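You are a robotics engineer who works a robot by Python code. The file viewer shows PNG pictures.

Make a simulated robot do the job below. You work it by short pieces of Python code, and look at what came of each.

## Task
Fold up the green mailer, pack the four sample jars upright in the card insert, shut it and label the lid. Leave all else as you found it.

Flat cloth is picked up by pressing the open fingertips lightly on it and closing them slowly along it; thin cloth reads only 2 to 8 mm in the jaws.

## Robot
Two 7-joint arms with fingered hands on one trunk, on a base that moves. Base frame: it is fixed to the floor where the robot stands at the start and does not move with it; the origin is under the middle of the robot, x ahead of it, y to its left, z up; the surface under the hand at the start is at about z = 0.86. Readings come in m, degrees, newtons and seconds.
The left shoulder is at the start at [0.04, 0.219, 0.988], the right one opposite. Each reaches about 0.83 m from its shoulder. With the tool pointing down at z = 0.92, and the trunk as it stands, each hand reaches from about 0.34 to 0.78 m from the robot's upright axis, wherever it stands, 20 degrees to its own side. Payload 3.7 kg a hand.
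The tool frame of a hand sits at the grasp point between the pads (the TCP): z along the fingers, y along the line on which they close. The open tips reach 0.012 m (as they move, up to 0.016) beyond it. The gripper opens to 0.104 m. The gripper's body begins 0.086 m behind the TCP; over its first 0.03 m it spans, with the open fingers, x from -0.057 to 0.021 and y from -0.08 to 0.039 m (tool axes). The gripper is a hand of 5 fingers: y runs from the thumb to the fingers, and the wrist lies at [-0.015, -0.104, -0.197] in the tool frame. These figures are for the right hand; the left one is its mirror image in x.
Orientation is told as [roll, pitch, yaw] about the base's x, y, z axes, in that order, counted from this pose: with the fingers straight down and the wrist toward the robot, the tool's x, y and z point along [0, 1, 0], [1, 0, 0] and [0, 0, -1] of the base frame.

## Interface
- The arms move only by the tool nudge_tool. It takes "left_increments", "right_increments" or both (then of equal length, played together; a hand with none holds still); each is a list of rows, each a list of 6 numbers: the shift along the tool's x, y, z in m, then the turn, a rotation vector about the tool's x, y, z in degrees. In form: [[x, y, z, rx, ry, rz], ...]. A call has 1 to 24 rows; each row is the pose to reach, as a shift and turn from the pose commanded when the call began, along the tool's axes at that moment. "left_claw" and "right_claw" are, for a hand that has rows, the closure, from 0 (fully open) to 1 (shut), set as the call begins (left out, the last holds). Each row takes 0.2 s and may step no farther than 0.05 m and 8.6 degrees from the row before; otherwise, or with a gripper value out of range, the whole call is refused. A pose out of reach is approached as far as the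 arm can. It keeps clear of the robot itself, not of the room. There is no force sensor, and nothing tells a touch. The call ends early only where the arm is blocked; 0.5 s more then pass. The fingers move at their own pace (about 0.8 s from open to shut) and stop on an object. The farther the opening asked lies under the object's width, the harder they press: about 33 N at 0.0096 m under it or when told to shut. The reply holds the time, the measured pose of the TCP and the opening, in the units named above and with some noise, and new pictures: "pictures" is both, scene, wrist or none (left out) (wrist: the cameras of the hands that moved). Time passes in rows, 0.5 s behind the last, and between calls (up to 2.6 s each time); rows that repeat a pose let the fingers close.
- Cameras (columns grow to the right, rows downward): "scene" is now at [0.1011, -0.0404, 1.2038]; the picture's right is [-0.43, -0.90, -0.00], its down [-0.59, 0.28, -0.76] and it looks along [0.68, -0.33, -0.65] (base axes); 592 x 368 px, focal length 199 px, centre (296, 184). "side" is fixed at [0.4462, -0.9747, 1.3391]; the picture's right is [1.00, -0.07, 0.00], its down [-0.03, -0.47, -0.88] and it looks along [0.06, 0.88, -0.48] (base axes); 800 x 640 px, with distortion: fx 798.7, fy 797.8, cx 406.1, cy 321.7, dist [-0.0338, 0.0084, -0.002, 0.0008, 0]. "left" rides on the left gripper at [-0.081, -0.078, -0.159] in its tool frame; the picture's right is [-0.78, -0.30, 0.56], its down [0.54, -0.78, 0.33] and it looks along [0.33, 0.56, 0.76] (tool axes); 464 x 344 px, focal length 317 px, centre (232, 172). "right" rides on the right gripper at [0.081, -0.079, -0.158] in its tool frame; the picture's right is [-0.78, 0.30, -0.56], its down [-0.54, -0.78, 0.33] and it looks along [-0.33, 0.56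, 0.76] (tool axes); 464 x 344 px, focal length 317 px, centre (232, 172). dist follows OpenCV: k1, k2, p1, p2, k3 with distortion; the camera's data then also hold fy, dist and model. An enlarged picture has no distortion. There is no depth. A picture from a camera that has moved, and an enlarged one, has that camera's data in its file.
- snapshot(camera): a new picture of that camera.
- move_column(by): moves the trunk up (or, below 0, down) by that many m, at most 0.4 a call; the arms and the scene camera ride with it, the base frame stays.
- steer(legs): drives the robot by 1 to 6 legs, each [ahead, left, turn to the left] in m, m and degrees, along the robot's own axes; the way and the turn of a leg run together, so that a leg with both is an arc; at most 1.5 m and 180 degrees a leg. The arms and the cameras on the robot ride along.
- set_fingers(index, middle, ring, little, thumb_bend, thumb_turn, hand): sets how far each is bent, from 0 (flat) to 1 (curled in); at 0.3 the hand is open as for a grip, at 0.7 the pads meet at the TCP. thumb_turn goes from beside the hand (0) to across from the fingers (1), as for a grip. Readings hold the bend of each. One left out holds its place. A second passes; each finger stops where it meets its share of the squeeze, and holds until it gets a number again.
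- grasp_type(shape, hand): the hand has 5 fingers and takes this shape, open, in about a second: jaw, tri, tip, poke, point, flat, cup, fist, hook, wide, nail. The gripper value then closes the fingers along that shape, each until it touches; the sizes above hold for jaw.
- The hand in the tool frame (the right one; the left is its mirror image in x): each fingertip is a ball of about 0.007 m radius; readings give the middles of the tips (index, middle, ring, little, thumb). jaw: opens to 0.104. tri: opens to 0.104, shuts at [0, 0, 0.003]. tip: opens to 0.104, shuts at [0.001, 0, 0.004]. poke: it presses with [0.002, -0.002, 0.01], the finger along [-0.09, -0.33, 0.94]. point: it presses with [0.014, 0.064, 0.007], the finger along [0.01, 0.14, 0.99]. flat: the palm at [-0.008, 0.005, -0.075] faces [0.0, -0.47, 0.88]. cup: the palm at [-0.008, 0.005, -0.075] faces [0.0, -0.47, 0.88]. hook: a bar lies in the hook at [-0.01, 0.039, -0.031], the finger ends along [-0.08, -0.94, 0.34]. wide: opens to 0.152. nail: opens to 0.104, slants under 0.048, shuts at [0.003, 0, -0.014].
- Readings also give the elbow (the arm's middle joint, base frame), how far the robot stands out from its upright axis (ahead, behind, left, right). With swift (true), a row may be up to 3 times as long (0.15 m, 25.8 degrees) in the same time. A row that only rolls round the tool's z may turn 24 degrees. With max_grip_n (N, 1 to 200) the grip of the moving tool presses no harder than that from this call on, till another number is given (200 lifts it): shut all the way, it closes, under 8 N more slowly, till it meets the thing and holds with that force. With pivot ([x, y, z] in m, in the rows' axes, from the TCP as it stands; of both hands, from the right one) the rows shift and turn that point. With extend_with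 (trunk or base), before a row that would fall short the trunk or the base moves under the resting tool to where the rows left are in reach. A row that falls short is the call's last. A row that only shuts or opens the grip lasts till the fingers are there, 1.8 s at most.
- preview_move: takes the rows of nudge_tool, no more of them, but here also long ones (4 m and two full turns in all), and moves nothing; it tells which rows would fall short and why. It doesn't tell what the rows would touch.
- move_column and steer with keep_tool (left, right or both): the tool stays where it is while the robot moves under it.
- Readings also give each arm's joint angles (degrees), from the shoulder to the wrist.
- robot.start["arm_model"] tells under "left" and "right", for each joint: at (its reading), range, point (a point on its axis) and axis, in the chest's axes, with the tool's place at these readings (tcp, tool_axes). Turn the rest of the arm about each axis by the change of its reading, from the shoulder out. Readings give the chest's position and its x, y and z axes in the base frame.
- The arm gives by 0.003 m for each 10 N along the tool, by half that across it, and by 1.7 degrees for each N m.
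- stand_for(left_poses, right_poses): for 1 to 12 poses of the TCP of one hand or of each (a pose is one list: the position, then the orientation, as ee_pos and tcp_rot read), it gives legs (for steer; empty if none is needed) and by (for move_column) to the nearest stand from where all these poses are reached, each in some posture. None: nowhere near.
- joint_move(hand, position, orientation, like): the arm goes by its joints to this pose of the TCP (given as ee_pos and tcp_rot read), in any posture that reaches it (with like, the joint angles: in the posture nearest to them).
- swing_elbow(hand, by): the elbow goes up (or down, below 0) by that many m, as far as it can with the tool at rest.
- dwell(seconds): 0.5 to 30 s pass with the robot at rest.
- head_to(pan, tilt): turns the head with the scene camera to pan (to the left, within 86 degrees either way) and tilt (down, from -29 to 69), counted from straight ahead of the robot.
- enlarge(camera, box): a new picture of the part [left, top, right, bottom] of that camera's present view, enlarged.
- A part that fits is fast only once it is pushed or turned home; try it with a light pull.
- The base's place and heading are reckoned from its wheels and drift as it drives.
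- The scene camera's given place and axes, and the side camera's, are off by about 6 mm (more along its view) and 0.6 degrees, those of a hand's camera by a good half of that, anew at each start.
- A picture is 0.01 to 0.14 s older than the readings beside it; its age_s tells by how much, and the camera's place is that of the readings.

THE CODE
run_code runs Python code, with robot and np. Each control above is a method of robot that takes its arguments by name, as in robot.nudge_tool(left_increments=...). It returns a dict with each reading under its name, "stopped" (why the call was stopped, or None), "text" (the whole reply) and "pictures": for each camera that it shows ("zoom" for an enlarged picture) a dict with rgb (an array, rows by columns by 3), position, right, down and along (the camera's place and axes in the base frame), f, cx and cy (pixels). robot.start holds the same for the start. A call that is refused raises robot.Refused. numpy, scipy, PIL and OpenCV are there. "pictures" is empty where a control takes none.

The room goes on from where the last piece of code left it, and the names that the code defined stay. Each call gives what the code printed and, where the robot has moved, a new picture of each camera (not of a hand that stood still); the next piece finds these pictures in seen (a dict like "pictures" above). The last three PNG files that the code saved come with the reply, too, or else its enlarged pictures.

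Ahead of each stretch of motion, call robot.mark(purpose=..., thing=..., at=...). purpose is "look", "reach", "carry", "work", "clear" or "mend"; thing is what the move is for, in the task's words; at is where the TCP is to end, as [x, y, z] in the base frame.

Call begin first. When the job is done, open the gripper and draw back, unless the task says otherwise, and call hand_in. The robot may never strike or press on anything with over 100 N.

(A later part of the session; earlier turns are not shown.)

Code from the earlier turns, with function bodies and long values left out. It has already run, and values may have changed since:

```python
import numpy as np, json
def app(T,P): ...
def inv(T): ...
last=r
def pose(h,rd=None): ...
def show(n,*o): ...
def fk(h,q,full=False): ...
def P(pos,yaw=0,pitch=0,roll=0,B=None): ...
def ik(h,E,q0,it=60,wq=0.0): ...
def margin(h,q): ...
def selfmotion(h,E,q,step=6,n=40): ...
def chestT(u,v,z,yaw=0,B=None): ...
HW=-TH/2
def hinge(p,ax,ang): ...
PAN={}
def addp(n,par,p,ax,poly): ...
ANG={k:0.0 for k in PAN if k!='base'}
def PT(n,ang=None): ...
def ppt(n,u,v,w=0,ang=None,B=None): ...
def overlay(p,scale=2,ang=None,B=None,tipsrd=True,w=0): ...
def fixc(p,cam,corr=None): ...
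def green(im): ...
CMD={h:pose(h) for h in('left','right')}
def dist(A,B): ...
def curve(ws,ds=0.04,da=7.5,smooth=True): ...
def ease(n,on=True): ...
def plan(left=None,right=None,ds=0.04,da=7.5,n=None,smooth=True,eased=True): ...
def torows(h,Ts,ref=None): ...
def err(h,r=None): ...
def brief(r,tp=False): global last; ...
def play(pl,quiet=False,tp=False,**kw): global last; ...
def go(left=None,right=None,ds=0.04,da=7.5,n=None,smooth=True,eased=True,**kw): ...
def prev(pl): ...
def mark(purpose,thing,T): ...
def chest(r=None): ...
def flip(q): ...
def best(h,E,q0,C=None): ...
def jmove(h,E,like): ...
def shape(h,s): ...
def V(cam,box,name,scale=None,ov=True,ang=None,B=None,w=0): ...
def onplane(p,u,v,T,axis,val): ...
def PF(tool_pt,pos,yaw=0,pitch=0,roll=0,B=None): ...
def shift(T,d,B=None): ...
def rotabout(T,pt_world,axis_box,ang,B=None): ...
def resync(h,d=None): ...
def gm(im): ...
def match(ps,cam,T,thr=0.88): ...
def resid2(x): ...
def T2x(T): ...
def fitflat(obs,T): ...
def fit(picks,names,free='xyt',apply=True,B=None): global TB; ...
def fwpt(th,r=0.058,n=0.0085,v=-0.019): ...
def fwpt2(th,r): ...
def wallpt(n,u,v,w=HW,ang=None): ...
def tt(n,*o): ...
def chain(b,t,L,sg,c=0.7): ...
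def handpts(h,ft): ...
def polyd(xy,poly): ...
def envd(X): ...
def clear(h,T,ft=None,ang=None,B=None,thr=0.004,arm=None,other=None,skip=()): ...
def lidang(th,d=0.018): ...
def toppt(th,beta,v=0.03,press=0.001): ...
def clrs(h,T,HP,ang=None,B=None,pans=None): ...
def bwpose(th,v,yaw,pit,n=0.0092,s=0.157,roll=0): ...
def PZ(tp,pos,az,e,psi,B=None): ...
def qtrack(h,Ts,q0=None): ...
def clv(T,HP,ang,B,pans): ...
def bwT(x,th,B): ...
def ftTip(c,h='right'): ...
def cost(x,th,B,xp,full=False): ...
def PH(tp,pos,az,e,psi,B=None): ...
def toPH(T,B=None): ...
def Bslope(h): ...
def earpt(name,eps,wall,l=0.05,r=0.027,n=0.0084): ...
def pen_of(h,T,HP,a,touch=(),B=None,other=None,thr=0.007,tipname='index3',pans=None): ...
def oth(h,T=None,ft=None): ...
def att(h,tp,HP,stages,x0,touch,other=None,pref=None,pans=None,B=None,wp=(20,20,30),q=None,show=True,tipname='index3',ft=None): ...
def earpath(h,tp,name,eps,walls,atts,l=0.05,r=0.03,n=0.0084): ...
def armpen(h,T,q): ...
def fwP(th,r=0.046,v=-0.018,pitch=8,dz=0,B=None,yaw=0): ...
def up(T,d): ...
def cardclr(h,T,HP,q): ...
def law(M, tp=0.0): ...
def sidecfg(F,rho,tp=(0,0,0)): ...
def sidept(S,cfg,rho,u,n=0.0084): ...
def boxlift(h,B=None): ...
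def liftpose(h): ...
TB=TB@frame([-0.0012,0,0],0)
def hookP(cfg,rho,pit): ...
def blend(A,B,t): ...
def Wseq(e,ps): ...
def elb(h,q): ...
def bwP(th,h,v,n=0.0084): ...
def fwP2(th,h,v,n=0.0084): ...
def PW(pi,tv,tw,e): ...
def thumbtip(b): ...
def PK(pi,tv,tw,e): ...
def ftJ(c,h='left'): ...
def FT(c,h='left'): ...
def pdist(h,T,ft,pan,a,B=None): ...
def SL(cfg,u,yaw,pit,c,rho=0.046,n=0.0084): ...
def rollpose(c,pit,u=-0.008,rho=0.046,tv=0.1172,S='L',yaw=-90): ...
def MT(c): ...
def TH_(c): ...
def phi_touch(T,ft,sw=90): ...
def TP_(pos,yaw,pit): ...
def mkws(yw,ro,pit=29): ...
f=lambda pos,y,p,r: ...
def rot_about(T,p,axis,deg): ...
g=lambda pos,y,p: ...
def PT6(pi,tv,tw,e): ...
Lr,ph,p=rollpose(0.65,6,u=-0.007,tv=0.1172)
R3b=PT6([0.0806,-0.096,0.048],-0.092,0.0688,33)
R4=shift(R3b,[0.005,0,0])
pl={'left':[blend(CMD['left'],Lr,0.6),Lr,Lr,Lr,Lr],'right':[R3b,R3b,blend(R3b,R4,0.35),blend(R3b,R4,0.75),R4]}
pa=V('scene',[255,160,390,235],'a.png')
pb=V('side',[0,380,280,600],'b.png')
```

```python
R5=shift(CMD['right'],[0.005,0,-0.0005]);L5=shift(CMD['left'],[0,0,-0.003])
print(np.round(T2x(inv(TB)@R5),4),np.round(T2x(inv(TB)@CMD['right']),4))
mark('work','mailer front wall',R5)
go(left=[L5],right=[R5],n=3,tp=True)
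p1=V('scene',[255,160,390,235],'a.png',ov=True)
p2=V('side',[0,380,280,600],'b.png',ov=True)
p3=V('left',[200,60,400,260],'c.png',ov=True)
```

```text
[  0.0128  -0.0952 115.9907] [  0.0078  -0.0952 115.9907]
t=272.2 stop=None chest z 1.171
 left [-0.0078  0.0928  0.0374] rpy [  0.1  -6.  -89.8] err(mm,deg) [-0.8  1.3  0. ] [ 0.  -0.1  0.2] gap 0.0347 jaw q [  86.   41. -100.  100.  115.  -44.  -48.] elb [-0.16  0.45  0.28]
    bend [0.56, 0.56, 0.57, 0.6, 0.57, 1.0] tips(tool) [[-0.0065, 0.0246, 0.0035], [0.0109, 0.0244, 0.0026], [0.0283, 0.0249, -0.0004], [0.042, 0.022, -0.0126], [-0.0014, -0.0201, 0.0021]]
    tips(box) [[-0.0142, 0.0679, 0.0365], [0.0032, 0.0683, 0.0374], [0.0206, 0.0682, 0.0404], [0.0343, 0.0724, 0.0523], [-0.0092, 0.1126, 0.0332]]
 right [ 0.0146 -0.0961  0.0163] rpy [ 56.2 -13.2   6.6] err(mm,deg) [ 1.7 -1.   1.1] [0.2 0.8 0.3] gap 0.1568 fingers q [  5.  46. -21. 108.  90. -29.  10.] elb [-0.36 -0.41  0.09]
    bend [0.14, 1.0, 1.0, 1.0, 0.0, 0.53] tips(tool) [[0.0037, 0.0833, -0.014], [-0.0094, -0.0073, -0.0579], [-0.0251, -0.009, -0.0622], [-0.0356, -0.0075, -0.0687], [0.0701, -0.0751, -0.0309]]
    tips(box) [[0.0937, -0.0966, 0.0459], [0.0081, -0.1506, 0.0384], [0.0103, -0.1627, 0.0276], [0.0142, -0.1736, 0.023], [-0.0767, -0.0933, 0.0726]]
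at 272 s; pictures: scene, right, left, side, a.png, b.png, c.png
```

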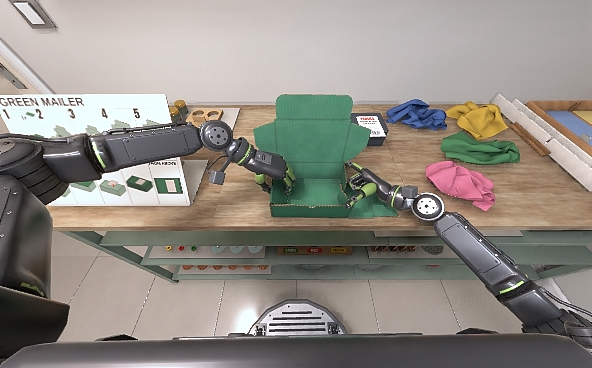

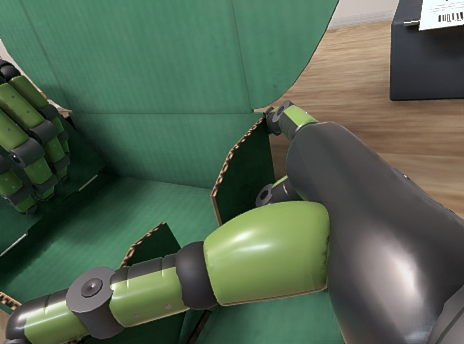

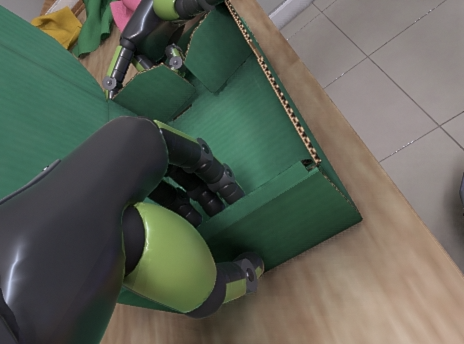

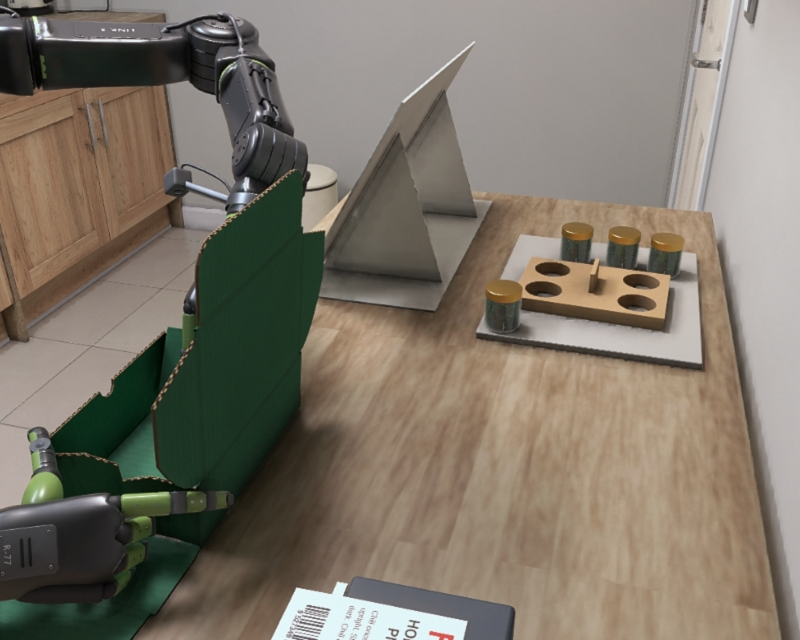

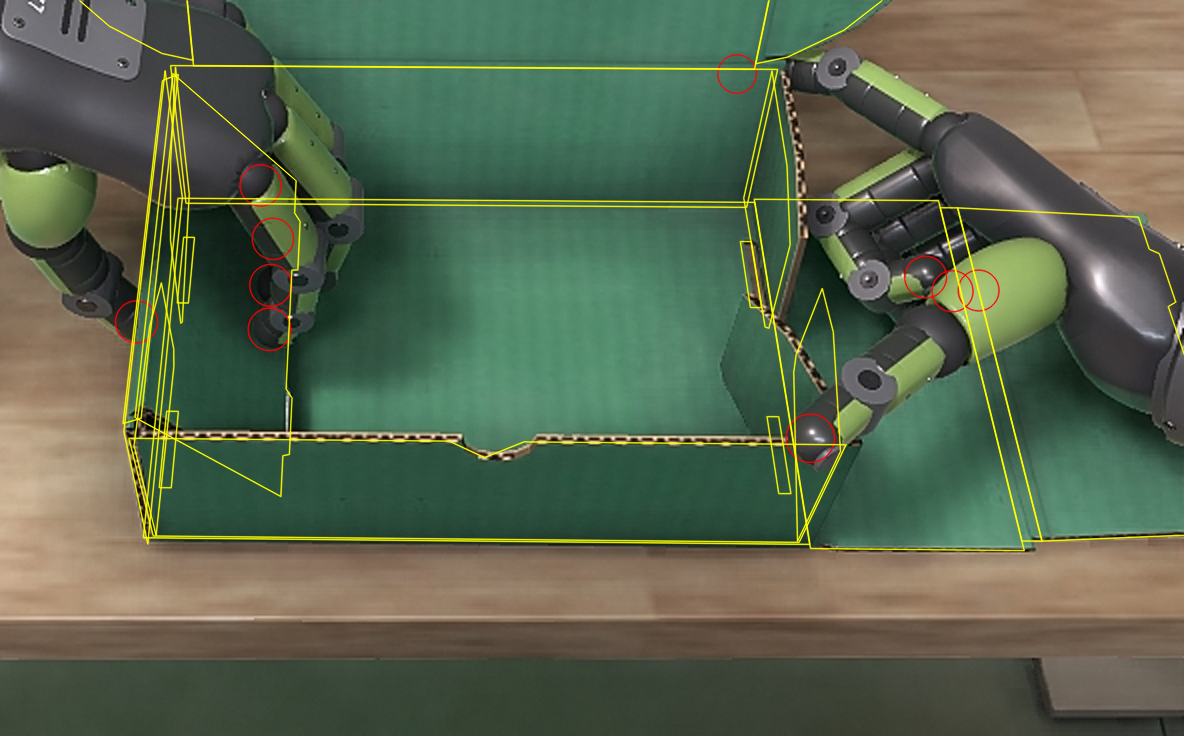

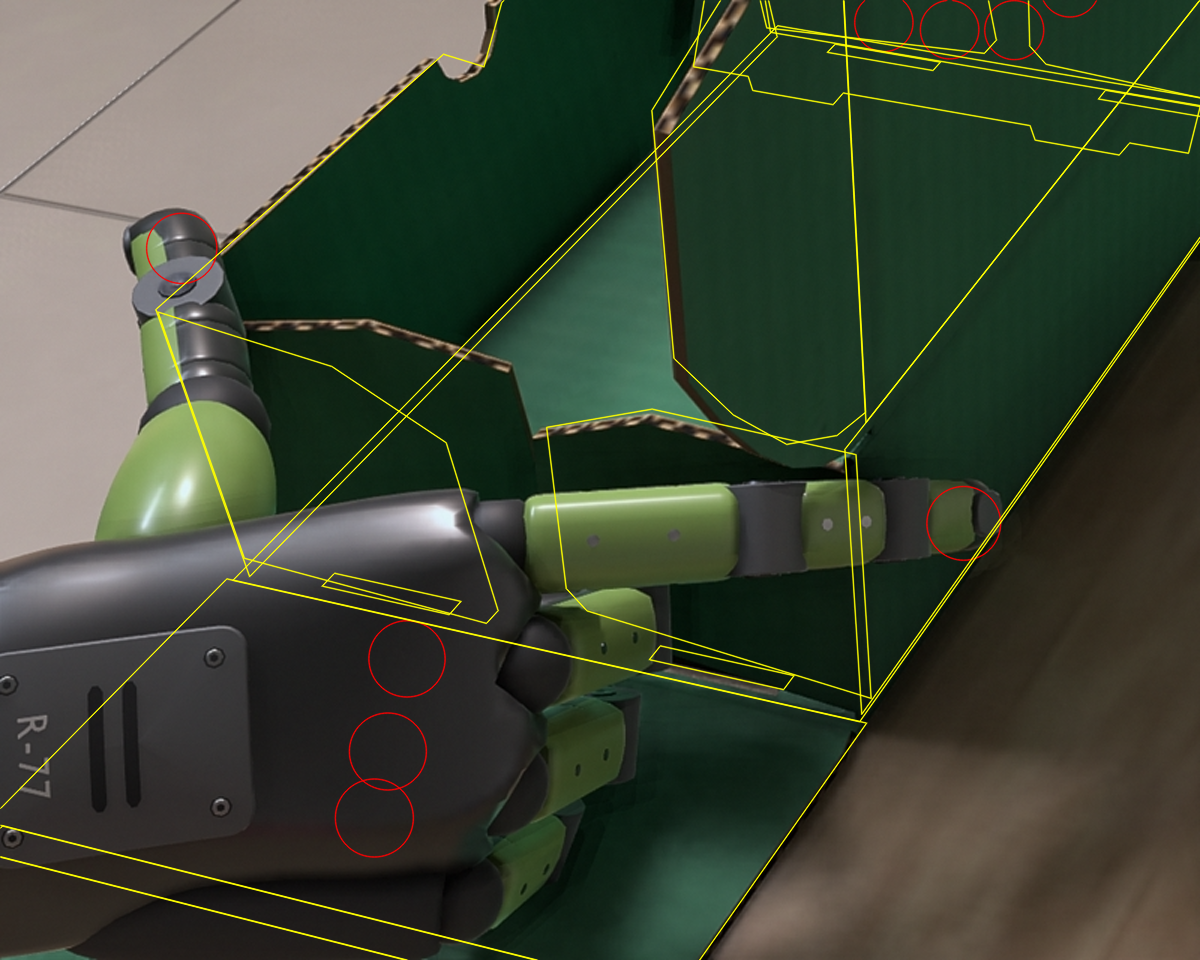

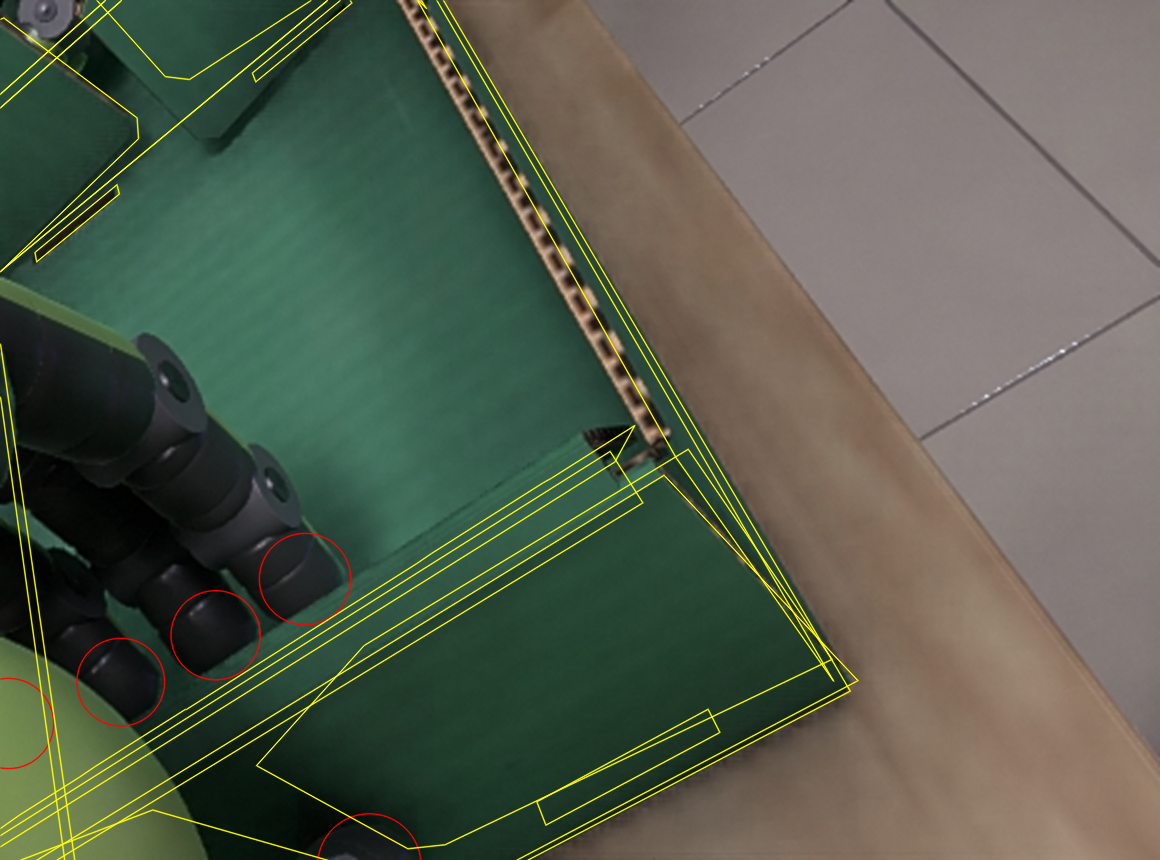

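```python
p1=V('scene',[255,160,390,235],'a.png',ov=False)
p2=V('side',[0,380,280,600],'b.png',ov=False)
p3=V('right',[0,0,464,344],'c.png',ov=False)
for n in ['fw','bw','feL','swL','stL','iwL','lid','lfR','tuck']: print(n,np.round(PAN[n]['poly'],4).tolist(),{k:v for k,v in PAN[n].items() if k!='poly'})
```

```text
fw [[-0.0717, -0.1051], [-0.1397, -0.1051], [-0.1397, -0.011], [-0.1295, 0.0], [-0.1397, 0.011], [-0.1397, 0.1051], [-0.0717, 0.1051]] {'par': 'base', 'p': array([-0.0717,  0.    , -0.0014]), 'ax': (0, 1, 0)}
bw [[0.0717, -0.1051], [0.1399, -0.1051], [0.1399, 0.1051], [0.0717, 0.1051]] {'par': 'base', 'p': array([ 0.0717,  0.    , -0.0014]), 'ax': (0, -1, 0)}
feL [[-0.0752, 0.1051], [-0.0752, 0.1683], [-0.0797, 0.1726], [-0.1217, 0.1726], [-0.1345, 0.1484], [-0.1379, 0.1051]] {'par': 'fw', 'p': array([ 0.    ,  0.1051, -0.0014]), 'ax': (1, 0, 0)}
swL [[-0.0732, 0.1081], [-0.0732, 0.1768], [0.0732, 0.1768], [0.0732, 0.1081]] {'par': 'base', 'p': array([ 0.    ,  0.1081, -0.0014]), 'ax': (1, 0, 0)}
stL [[-0.0697, 0.1768], [-0.0697, 0.1833], [0.0697, 0.1833], [0.0697, 0.1768]] {'par': 'swL', 'p': array([ 0.    ,  0.1768, -0.0014]), 'ax': (1, 0, 0)}
iwL [[-0.0697, 0.1833], [-0.0659, 0.2493], [-0.0508, 0.2493], [-0.0488, 0.2525], [-0.0269, 0.2525], [-0.0249, 0.2493], [0.0249, 0.2493], [0.0269, 0.2525], [0.0488, 0.2525], [0.0508, 0.2493], [0.0659, 0.2493], [0.0697, 0.1833]] {'par': 'stL', 'p': array([ 0.    ,  0.1833, -0.0014]), 'ax': (1, 0, 0)}
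lid [[0.1399, -0.0971], [0.2796, -0.0971], [0.2796, 0.0971], [0.1399, 0.0971]] {'par': 'bw', 'p': array([ 0.1399,  0.    , -0.0014]), 'ax': (0, -1, 0)}
lfR [[0.1424, -0.0971], [0.1454, -0.1076], [0.1574, -0.1245], [0.1773, -0.1404], [0.2022, -0.1561], [0.2523, -0.1561], [0.2729, -0.0971]] {'par': 'lid', 'p': array([ 0.    , -0.0971, -0.0014]), 'ax': (-1, 0, 0)}
tuck [[0.2796, -0.0926], [0.3197, -0.0926], [0.3357, -0.0867], [0.3416, -0.0707], [0.3416, 0.0707], [0.3357, 0.0867], [0.3197, 0.0926], [0.2796, 0.0926]] {'par': 'lid', 'p': array([ 0.2796,  0.    , -0.0014]), 'ax': (0, -1, 0)}
at 272 s; pictures: a.png, b.png, c.png
```

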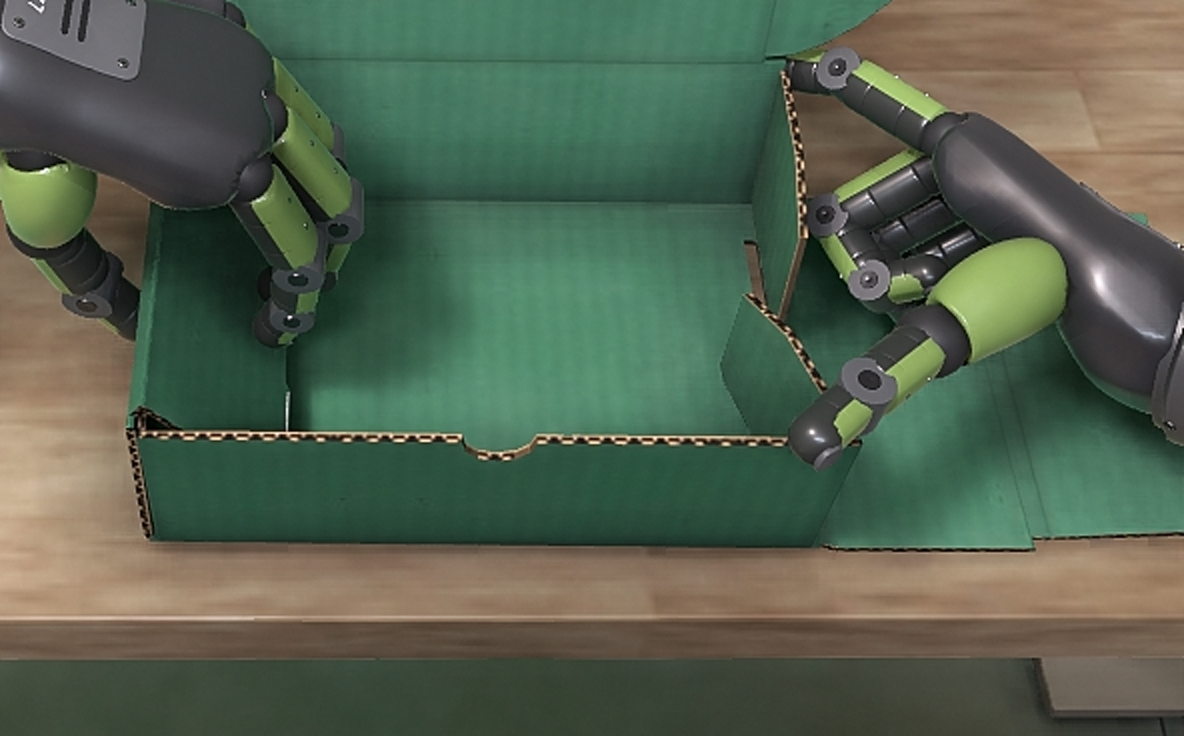

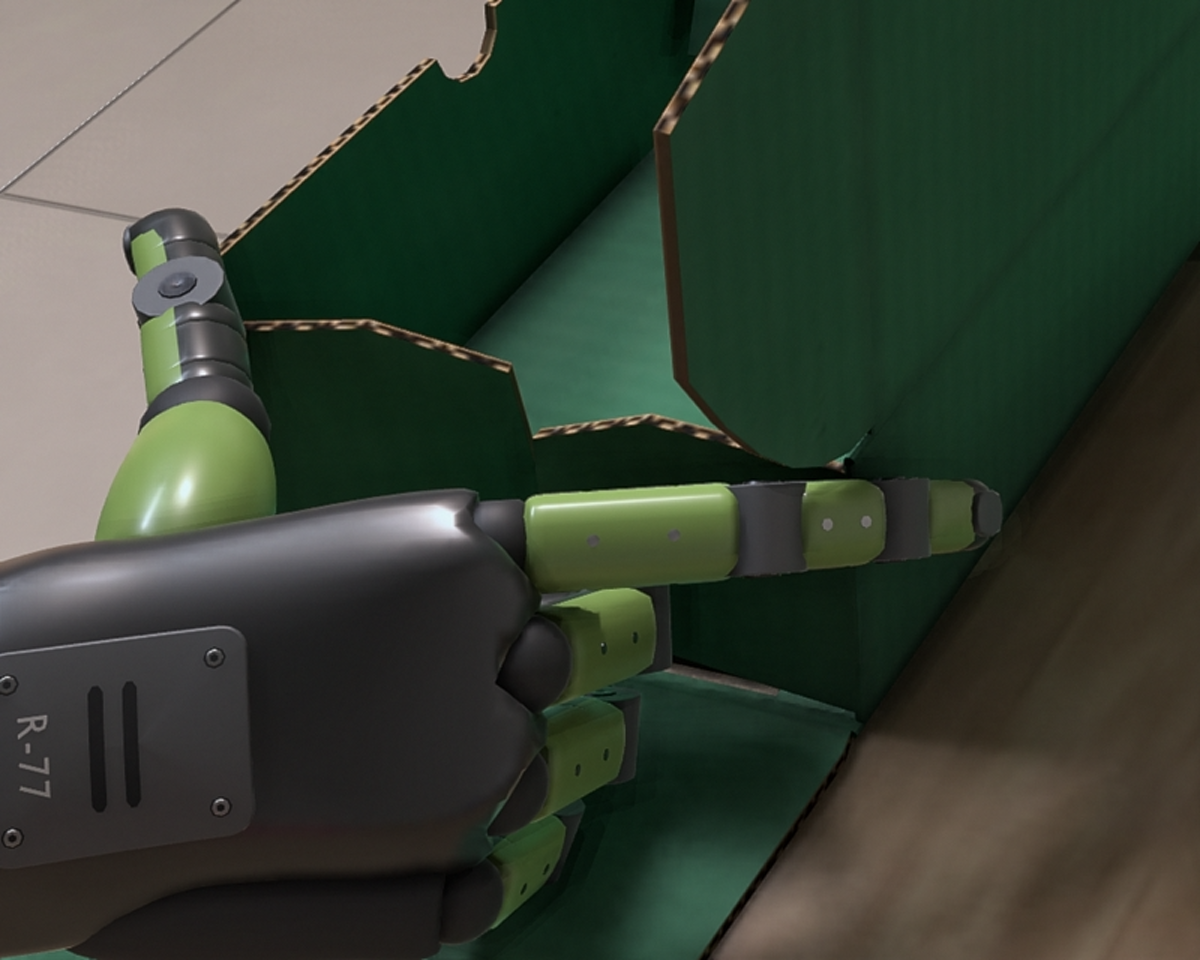

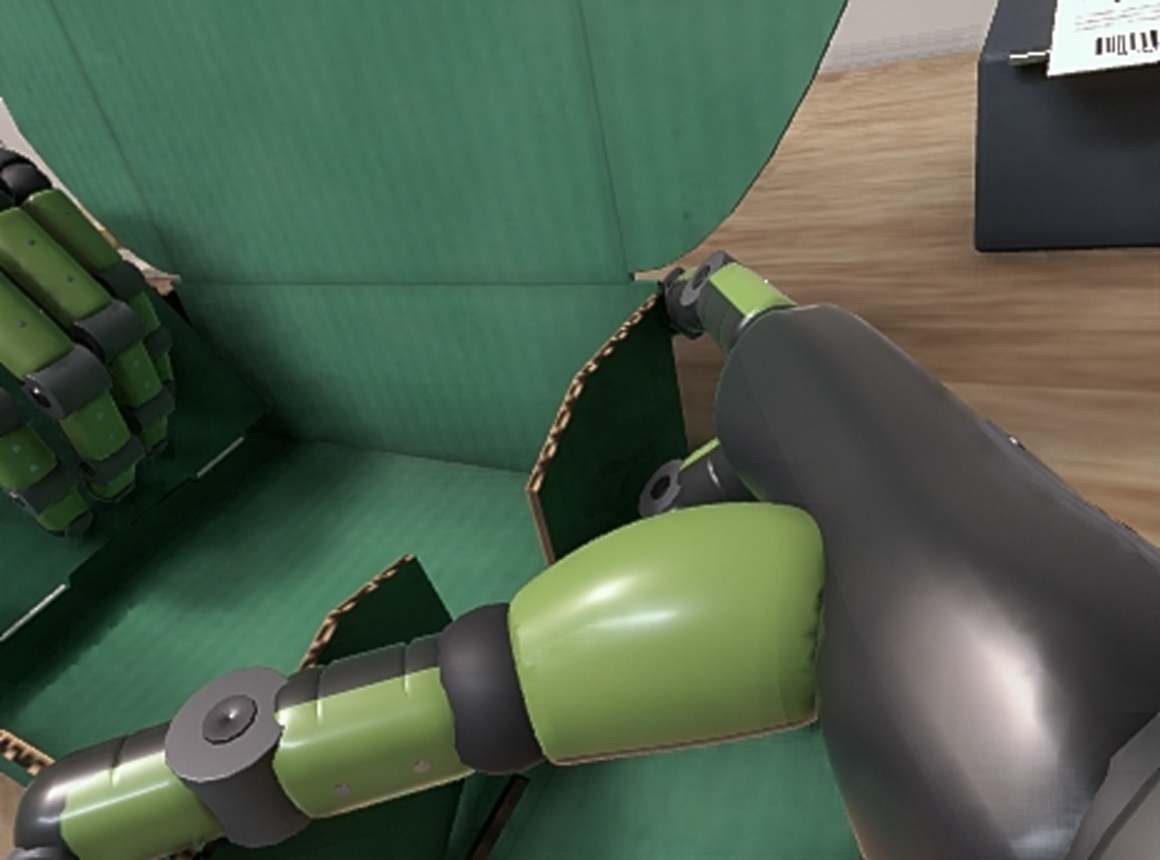

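```python
picks=[(p1,141,433,'fw',-0.1397,0.1051,HW),(p1,462,437,'fw',-0.1397,0.011,HW),(p1,536,438,'fw',-0.1397,-0.011,HW),(p1,826,548,'swR',-0.0732,-0.1081,HW),(p1,1033,549,'swR',-0.0732,-0.1768,HW),(p1,766,60,'bw',0.1399,-0.0971,0),
(p2,437,62,'fw',-0.1397,-0.011,HW),(p2,492,2,'fw',-0.1397,0.011,HW),(p2,661,131,'lfR',0.2523,-0.1561,HW),(p2,680,380,'lfR',0.2022,-0.1561,HW),(p2,856,735,'swR',0.0732,-0.1081,HW),(p3,632,279,'bw',0.1399,-0.0971,0),(p3,179,279,'bw',0.1399,0.0971,0)]
fit(picks,['fw','bw'],apply=True)
brief(last,True)
Tm=pose('right',last)
path={0.14:np.array([0.0038,0.0831,-0.0151]),0.3:np.array([0.006,0.059,0.003])}
for b in [0.14,0.18,0.2,0.22,0.24,0.26]:
    t=(b-0.14)/0.16;tp=path[0.14]*(1-t)+path[0.3]*t+np.array([0,0.004,0.004])*4*t*(1-t)*0.5
    ft=np.array(last['right_fingertips']);ft[0]=tp
    print(b,np.round(app(inv(TB)@Tm,tp),4),[clear('right',Tm,ft,{'bw':a},thr=0.006,skip=['fw','feR','swR','stR','iwR','table','beR']) for a in(85,88)])
```

```text
base {'x': np.float64(0.0003), 'y': np.float64(-0.0037), 't': np.float64(0.1347)} in TW [-0.0552 -0.0516 -1.4648] {'fw': 87.9, 'bw': 84.3} res mm [ 0.3  0.7 -0.1  0.2  0.2  0.  -1.6  0.2  0.4  0.4 -0.8  2.2 -0.1  0.5  0.8  2.2  0.2 -0.4  0.2 -0.6  0.8  1.3  0.4  1.   2.7  2.2]
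t=272.2 stop=None chest z 1.171
 left [-0.0078  0.0965  0.0374] rpy [  0.1  -6.  -89.9] err(mm,deg) [-0.8  1.3  0. ] [-0.  -0.1  0.2] gap 0.0347 jaw q [  86.   41. -100.  100.  115.  -44.  -48.] elb [-0.16  0.45  0.28]
    bend [0.56, 0.56, 0.57, 0.6, 0.57, 1.0] tips(tool) [[-0.0065, 0.0246, 0.0035], [0.0109, 0.0244, 0.0026], [0.0283, 0.0249, -0.0004], [0.042, 0.022, -0.0126], [-0.0014, -0.0201, 0.0021]]
    tips(box) [[-0.0143, 0.0717, 0.0365], [0.0031, 0.072, 0.0374], [0.0205, 0.0719, 0.0404], [0.0342, 0.076, 0.0523], [-0.0092, 0.1163, 0.0332]]
 right [ 0.0141 -0.0924  0.0163] rpy [ 56.2 -13.2   6.5] err(mm,deg) [ 1.7 -1.   1.1] [0.2 0.8 0.3] gap 0.1568 fingers q [  5.  46. -21. 108.  90. -29.  10.] elb [-0.36 -0.41  0.09]
    bend [0.14, 1.0, 1.0, 1.0, 0.0, 0.53] tips(tool) [[0.0037, 0.0833, -0.014], [-0.0094, -0.0073, -0.0579], [-0.0251, -0.009, -0.0622], [-0.0356, -0.0075, -0.0687], [0.0701, -0.0751, -0.0309]]
    tips(box) [[0.0933, -0.0931, 0.0459], [0.0075, -0.1469, 0.0384], [0.0096, -0.159, 0.0276], [0.0135, -0.1699, 0.023], [-0.0772, -0.0894, 0.0726]]
0.14 [ 0.093  -0.094   0.0465] ['bw:index2+1,index3+3', 'bw:index2+4,index3+5']
0.18 [ 0.0887 -0.0891  0.0427] ['bw:index2-6,index3-3', 'bw:index2-4,index3-1']
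0.2 [ 0.0861 -0.087   0.0409] ['bw:index2-8,index3-7', 'bw:index2-8,index3-4']
0.22 [ 0.0834 -0.0852  0.0391] ['bw:index2-7,index3-7', 'bw:index2-8,index3-7']
0.24 [ 0.0803 -0.0836  0.0375] ['bw:index2-5,index3-7', 'bw:index2-7,index3-7']
0.26 [ 0.077  -0.0823  0.0359] ['bw:index2-2,index3-7', 'bw:index2-5,index3-7']
at 272 s; pictures: none, as the robot has not moved
```

```python
mark('work','mailer back wall',CMD['right'])
r=robot.set_fingers(index=0.17,hand='right');brief(r,True)
p1=V('scene',[255,160,390,235],'a.png',ov=True)
p2=V('side',[0,380,280,600],'b.png',ov=True)
```

```text
t=273.2 stop=None chest z 1.171
 left [-0.0082  0.0962  0.0372] rpy [  0.  -6. -90.] err(mm,deg) [-1.2  0.9 -0.2] [-0.   0.   0.1] gap 0.0354 jaw q [  86.   41. -100.  100.  115.  -44.  -48.] elb [-0.16  0.45  0.28]
    bend [0.57, 0.57, 0.57, 0.6, 0.57, 1.0] tips(tool) [[-0.0059, 0.0238, 0.0031], [0.0109, 0.0244, 0.0026], [0.0283, 0.0249, -0.0004], [0.042, 0.022, -0.0126], [-0.0014, -0.0201, 0.0021]]
    tips(box) [[-0.0141, 0.0722, 0.0366], [0.0027, 0.0716, 0.0372], [0.0201, 0.0714, 0.0402], [0.0338, 0.0756, 0.052], [-0.0096, 0.116, 0.033]]
 right [ 0.0144 -0.0926  0.0159] rpy [ 56.2 -13.2   6.1] err(mm,deg) [ 2.1 -1.2  0.7] [ 0.2  0.8 -0.1] gap 0.1534 fingers q [  5.  46. -21. 109.  90. -29.  10.] elb [-0.35 -0.41  0.09]
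    bend [0.15, 1.0, 1.0, 1.0, 0.0, 0.53] tips(tool) [[0.0099, 0.0817, -0.0118], [-0.0094, -0.0073, -0.0579], [-0.0251, -0.009, -0.0622], [-0.0356, -0.0075, -0.0687], [0.07, -0.0744, -0.0323]]
    tips(box) [[0.0906, -0.0888, 0.049], [0.0075, -0.147, 0.038], [0.0096, -0.1591, 0.0272], [0.0134, -0.17, 0.0226], [-0.0762, -0.0901, 0.073]]
at 273 s; pictures: scene, right, side, a.png, b.png
```

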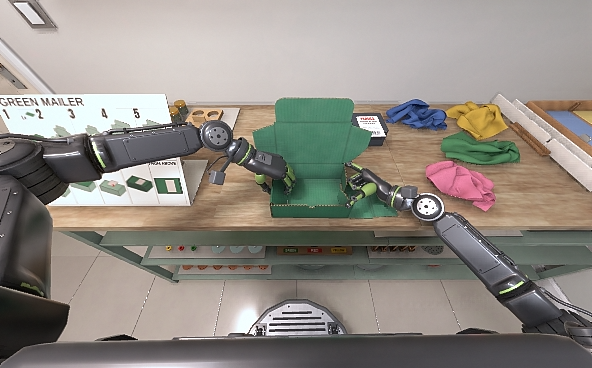

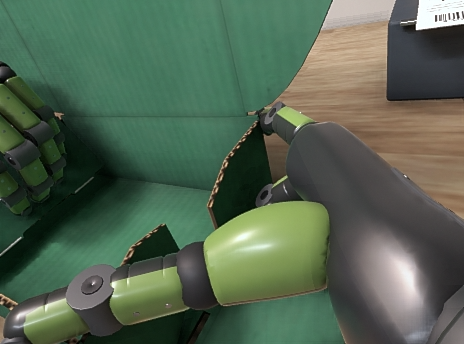

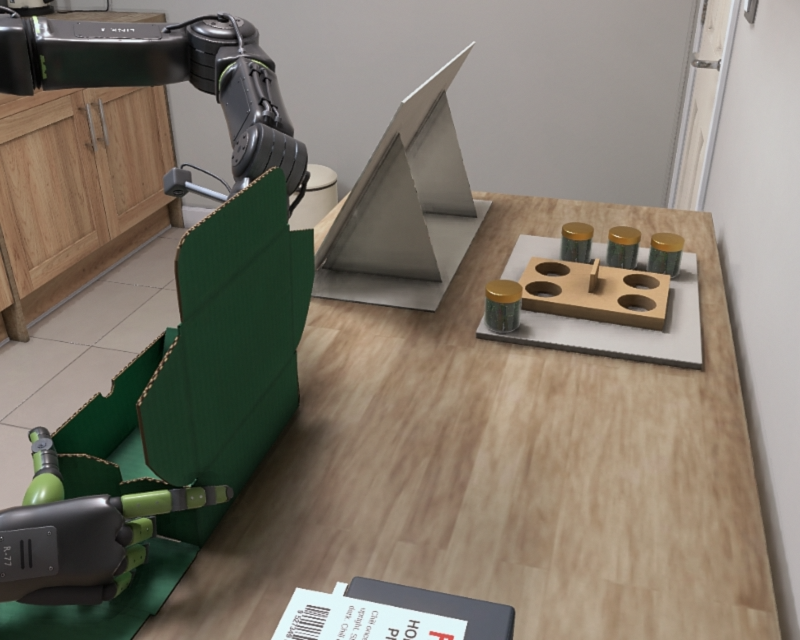

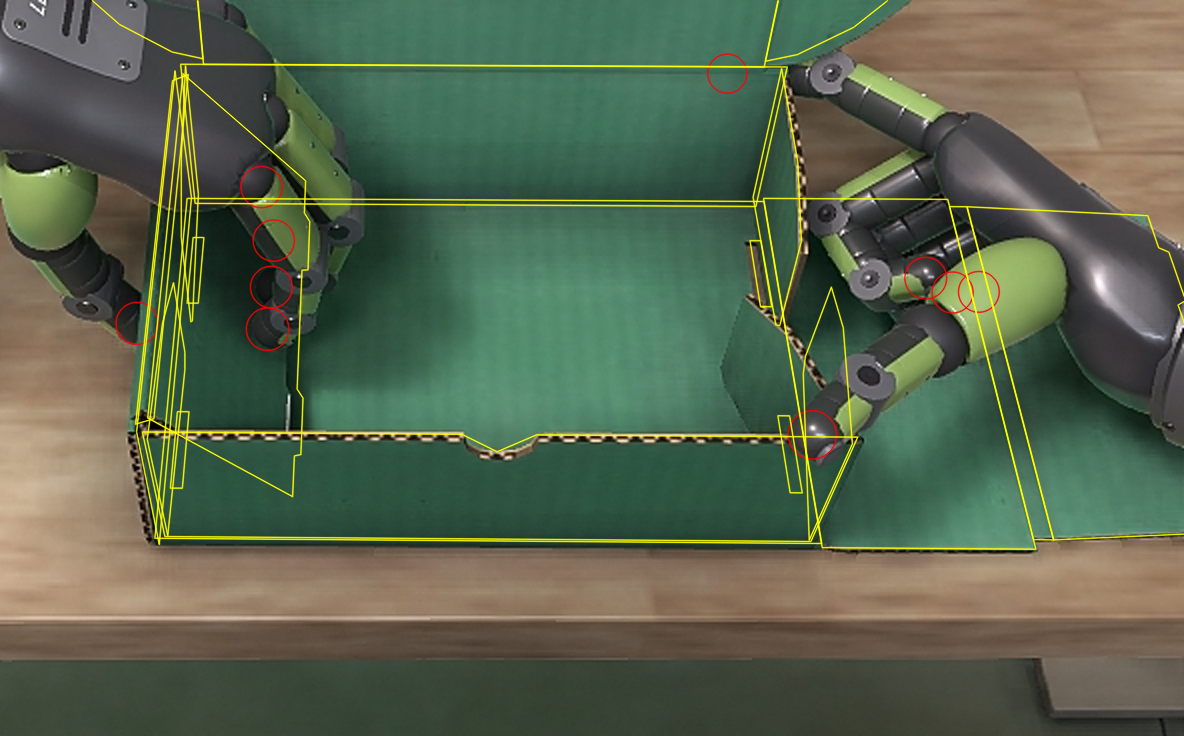

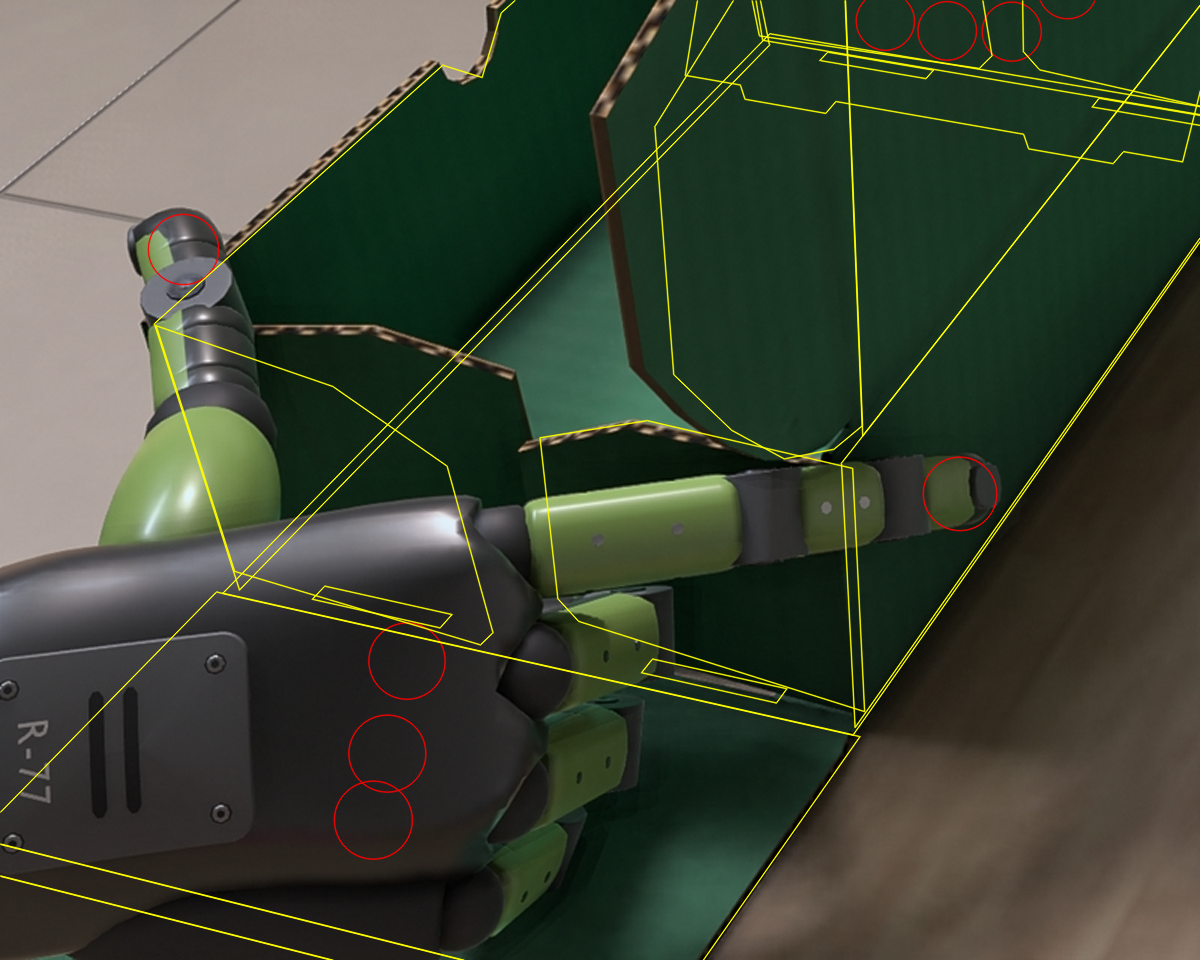

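```python
ANG.update(bw=88,fw=87.5)
La,ph,p=rollpose(0.80,3,u=-0.007,tv=0.1175);print(ph,p,np.round((inv(TB)@La)[:3,3],4),np.round((inv(TB)@CMD['left'])[:3,3],4))
La=shift(La,[0,0,-0.001])
mark('work','mailer left inner wall',La)
go(left=[La],n=3,tp=True,left_claw=0.80,max_grip_n=9)
p1=V('scene',[255,160,390,235],'a.png',ov=False)
p3=V('right',[0,60,200,280],'c.png',ov=False)
```

```text
165.1783602292957 [-0.007   0.0817  0.0258] [-0.007   0.0993  0.0284] [-0.007   0.0953  0.0373]
t=274.3 stop=None chest z 1.170
 left [-0.0085  0.0999  0.0302] rpy [ -0.2  -3.3 -89.9] err(mm,deg) [-1.5  0.6  2.8] [-0.3  0.2  0.1] gap 0.0288 jaw q [  87.   40. -102.   99.  114.  -45.  -46.] elb [-0.16  0.45  0.29]
    bend [0.62, 0.6, 0.62, 0.61, 0.61, 1.0] tips(tool) [[-0.0061, 0.0196, 0.0028], [0.0109, 0.0208, 0.0031], [0.0282, 0.0186, 0.0003], [0.0415, 0.0213, -0.0113], [-0.0009, -0.0162, 0.002]]
    tips(box) [[-0.0146, 0.0802, 0.0285], [0.0024, 0.079, 0.0283], [0.0197, 0.0813, 0.0309], [0.0331, 0.0793, 0.0426], [-0.0094, 0.116, 0.0273]]
 right [ 0.0137 -0.0919  0.0164] rpy [ 56.1 -13.4   6.2] err(mm,deg) [ 1.3 -0.5  1.2] [ 0.2  0.6 -0. ] gap 0.1534 fingers q [  5.  46. -21. 109.  90. -29.  10.] elb [-0.36 -0.41  0.09]
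    bend [0.16, 1.0, 1.0, 1.0, 0.0, 0.53] tips(tool) [[0.01, 0.0805, -0.0114], [-0.0094, -0.0073, -0.0579], [-0.0251, -0.009, -0.0622], [-0.0356, -0.0075, -0.0687], [0.0696, -0.0753, -0.0334]]
    tips(box) [[0.0886, -0.0877, 0.0493], [0.0067, -0.1463, 0.0385], [0.0088, -0.1585, 0.0278], [0.0127, -0.1694, 0.0232], [-0.078, -0.0907, 0.0733]]
at 275 s; pictures: scene, left, side, a.png, c.png
```

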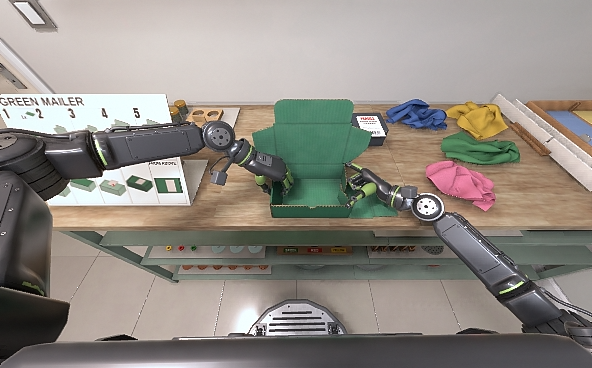

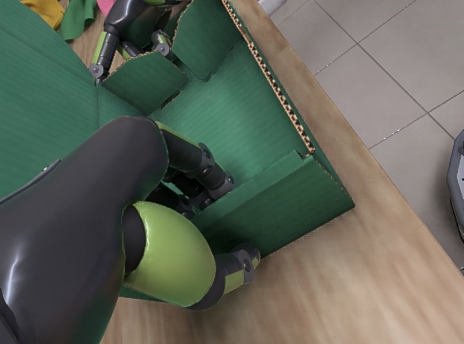

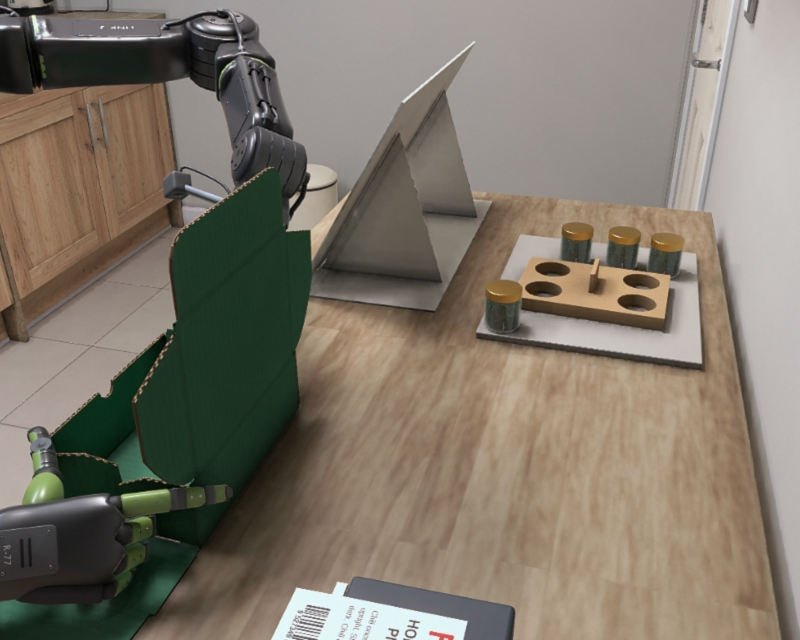

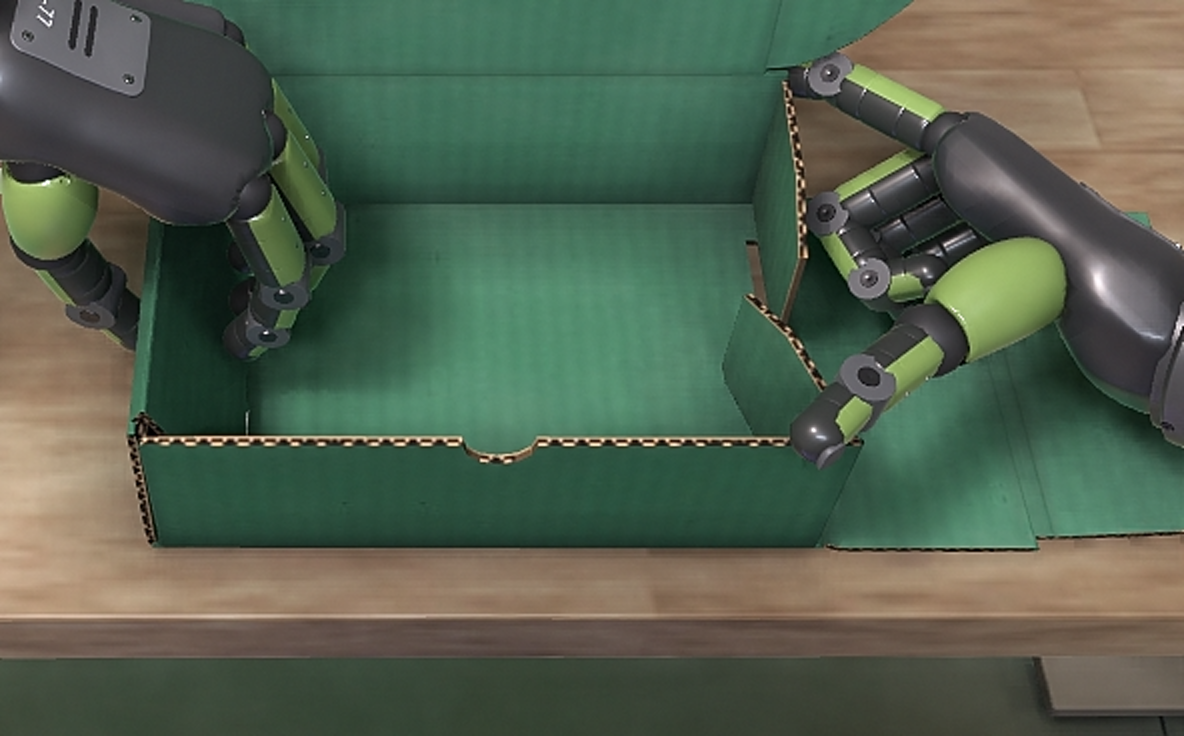

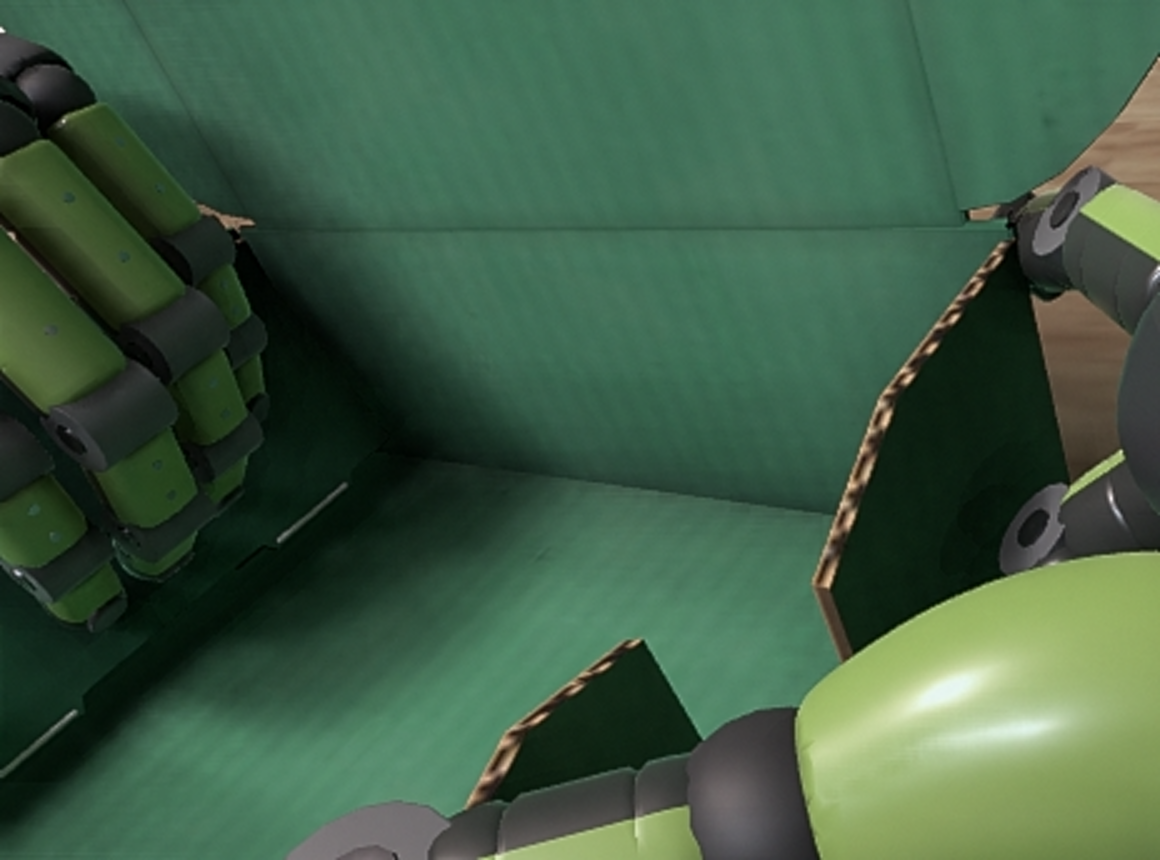

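```python
Lb,ph,p=rollpose(0.91,0,u=-0.007,tv=0.1175);print(ph,p,np.round((inv(TB)@Lb)[:3,3],4))
Lb=shift(Lb,[0,0,0.001])
mark('work','mailer left inner wall',Lb)
go(left=[Lb],n=3,tp=True,left_claw=0.92,max_grip_n=12)
p1=V('scene',[255,160,390,235],'a.png',ov=False)
p3=V('right',[0,140,160,300],'c.png',ov=False)
```

```text
179.93527353703703 [-0.007   0.0931  0.0213] [-0.007   0.1048  0.0248]
t=275.8 stop=None chest z 1.170
 left [-0.0079  0.1062  0.0284] rpy [  0.    0.  -89.6] err(mm,deg) [-0.9  1.4  2.6] [-0.  -0.   0.4] gap 0.0232 jaw q [  89.   39. -104.  100.  112.  -46.  -43.] elb [-0.16  0.45  0.3 ]
    bend [0.64, 0.63, 0.63, 0.64, 0.63, 1.0] tips(tool) [[-0.006, 0.0174, 0.0028], [0.0124, 0.0168, 0.0025], [0.0276, 0.0164, -0.0001], [0.043, 0.0181, -0.0118], [-0.0014, -0.0117, 0.0004]]
    tips(box) [[-0.0138, 0.0887, 0.0256], [0.0046, 0.0895, 0.0259], [0.0198, 0.09, 0.0285], [0.0352, 0.0884, 0.0402], [-0.0094, 0.1179, 0.028]]
 right [ 0.0137 -0.0921  0.0163] rpy [ 56.1 -13.4   6.2] err(mm,deg) [ 1.4 -0.7  1.1] [ 0.2  0.6 -0. ] gap 0.1534 fingers q [  5.  46. -21. 109.  90. -29.  10.] elb [-0.36 -0.41  0.09]
    bend [0.16, 1.0, 1.0, 1.0, 0.0, 0.53] tips(tool) [[0.01, 0.0805, -0.0114], [-0.0094, -0.0073, -0.0579], [-0.0251, -0.009, -0.0622], [-0.0356, -0.0075, -0.0687], [0.0704, -0.076, -0.0337]]
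    tips(box) [[0.0886, -0.0879, 0.0492], [0.0068, -0.1465, 0.0384], [0.0089, -0.1587, 0.0277], [0.0127, -0.1696, 0.0231], [-0.0788, -0.0908, 0.0738]]
at 276 s; pictures: scene, left, side, a.png, c.png
```

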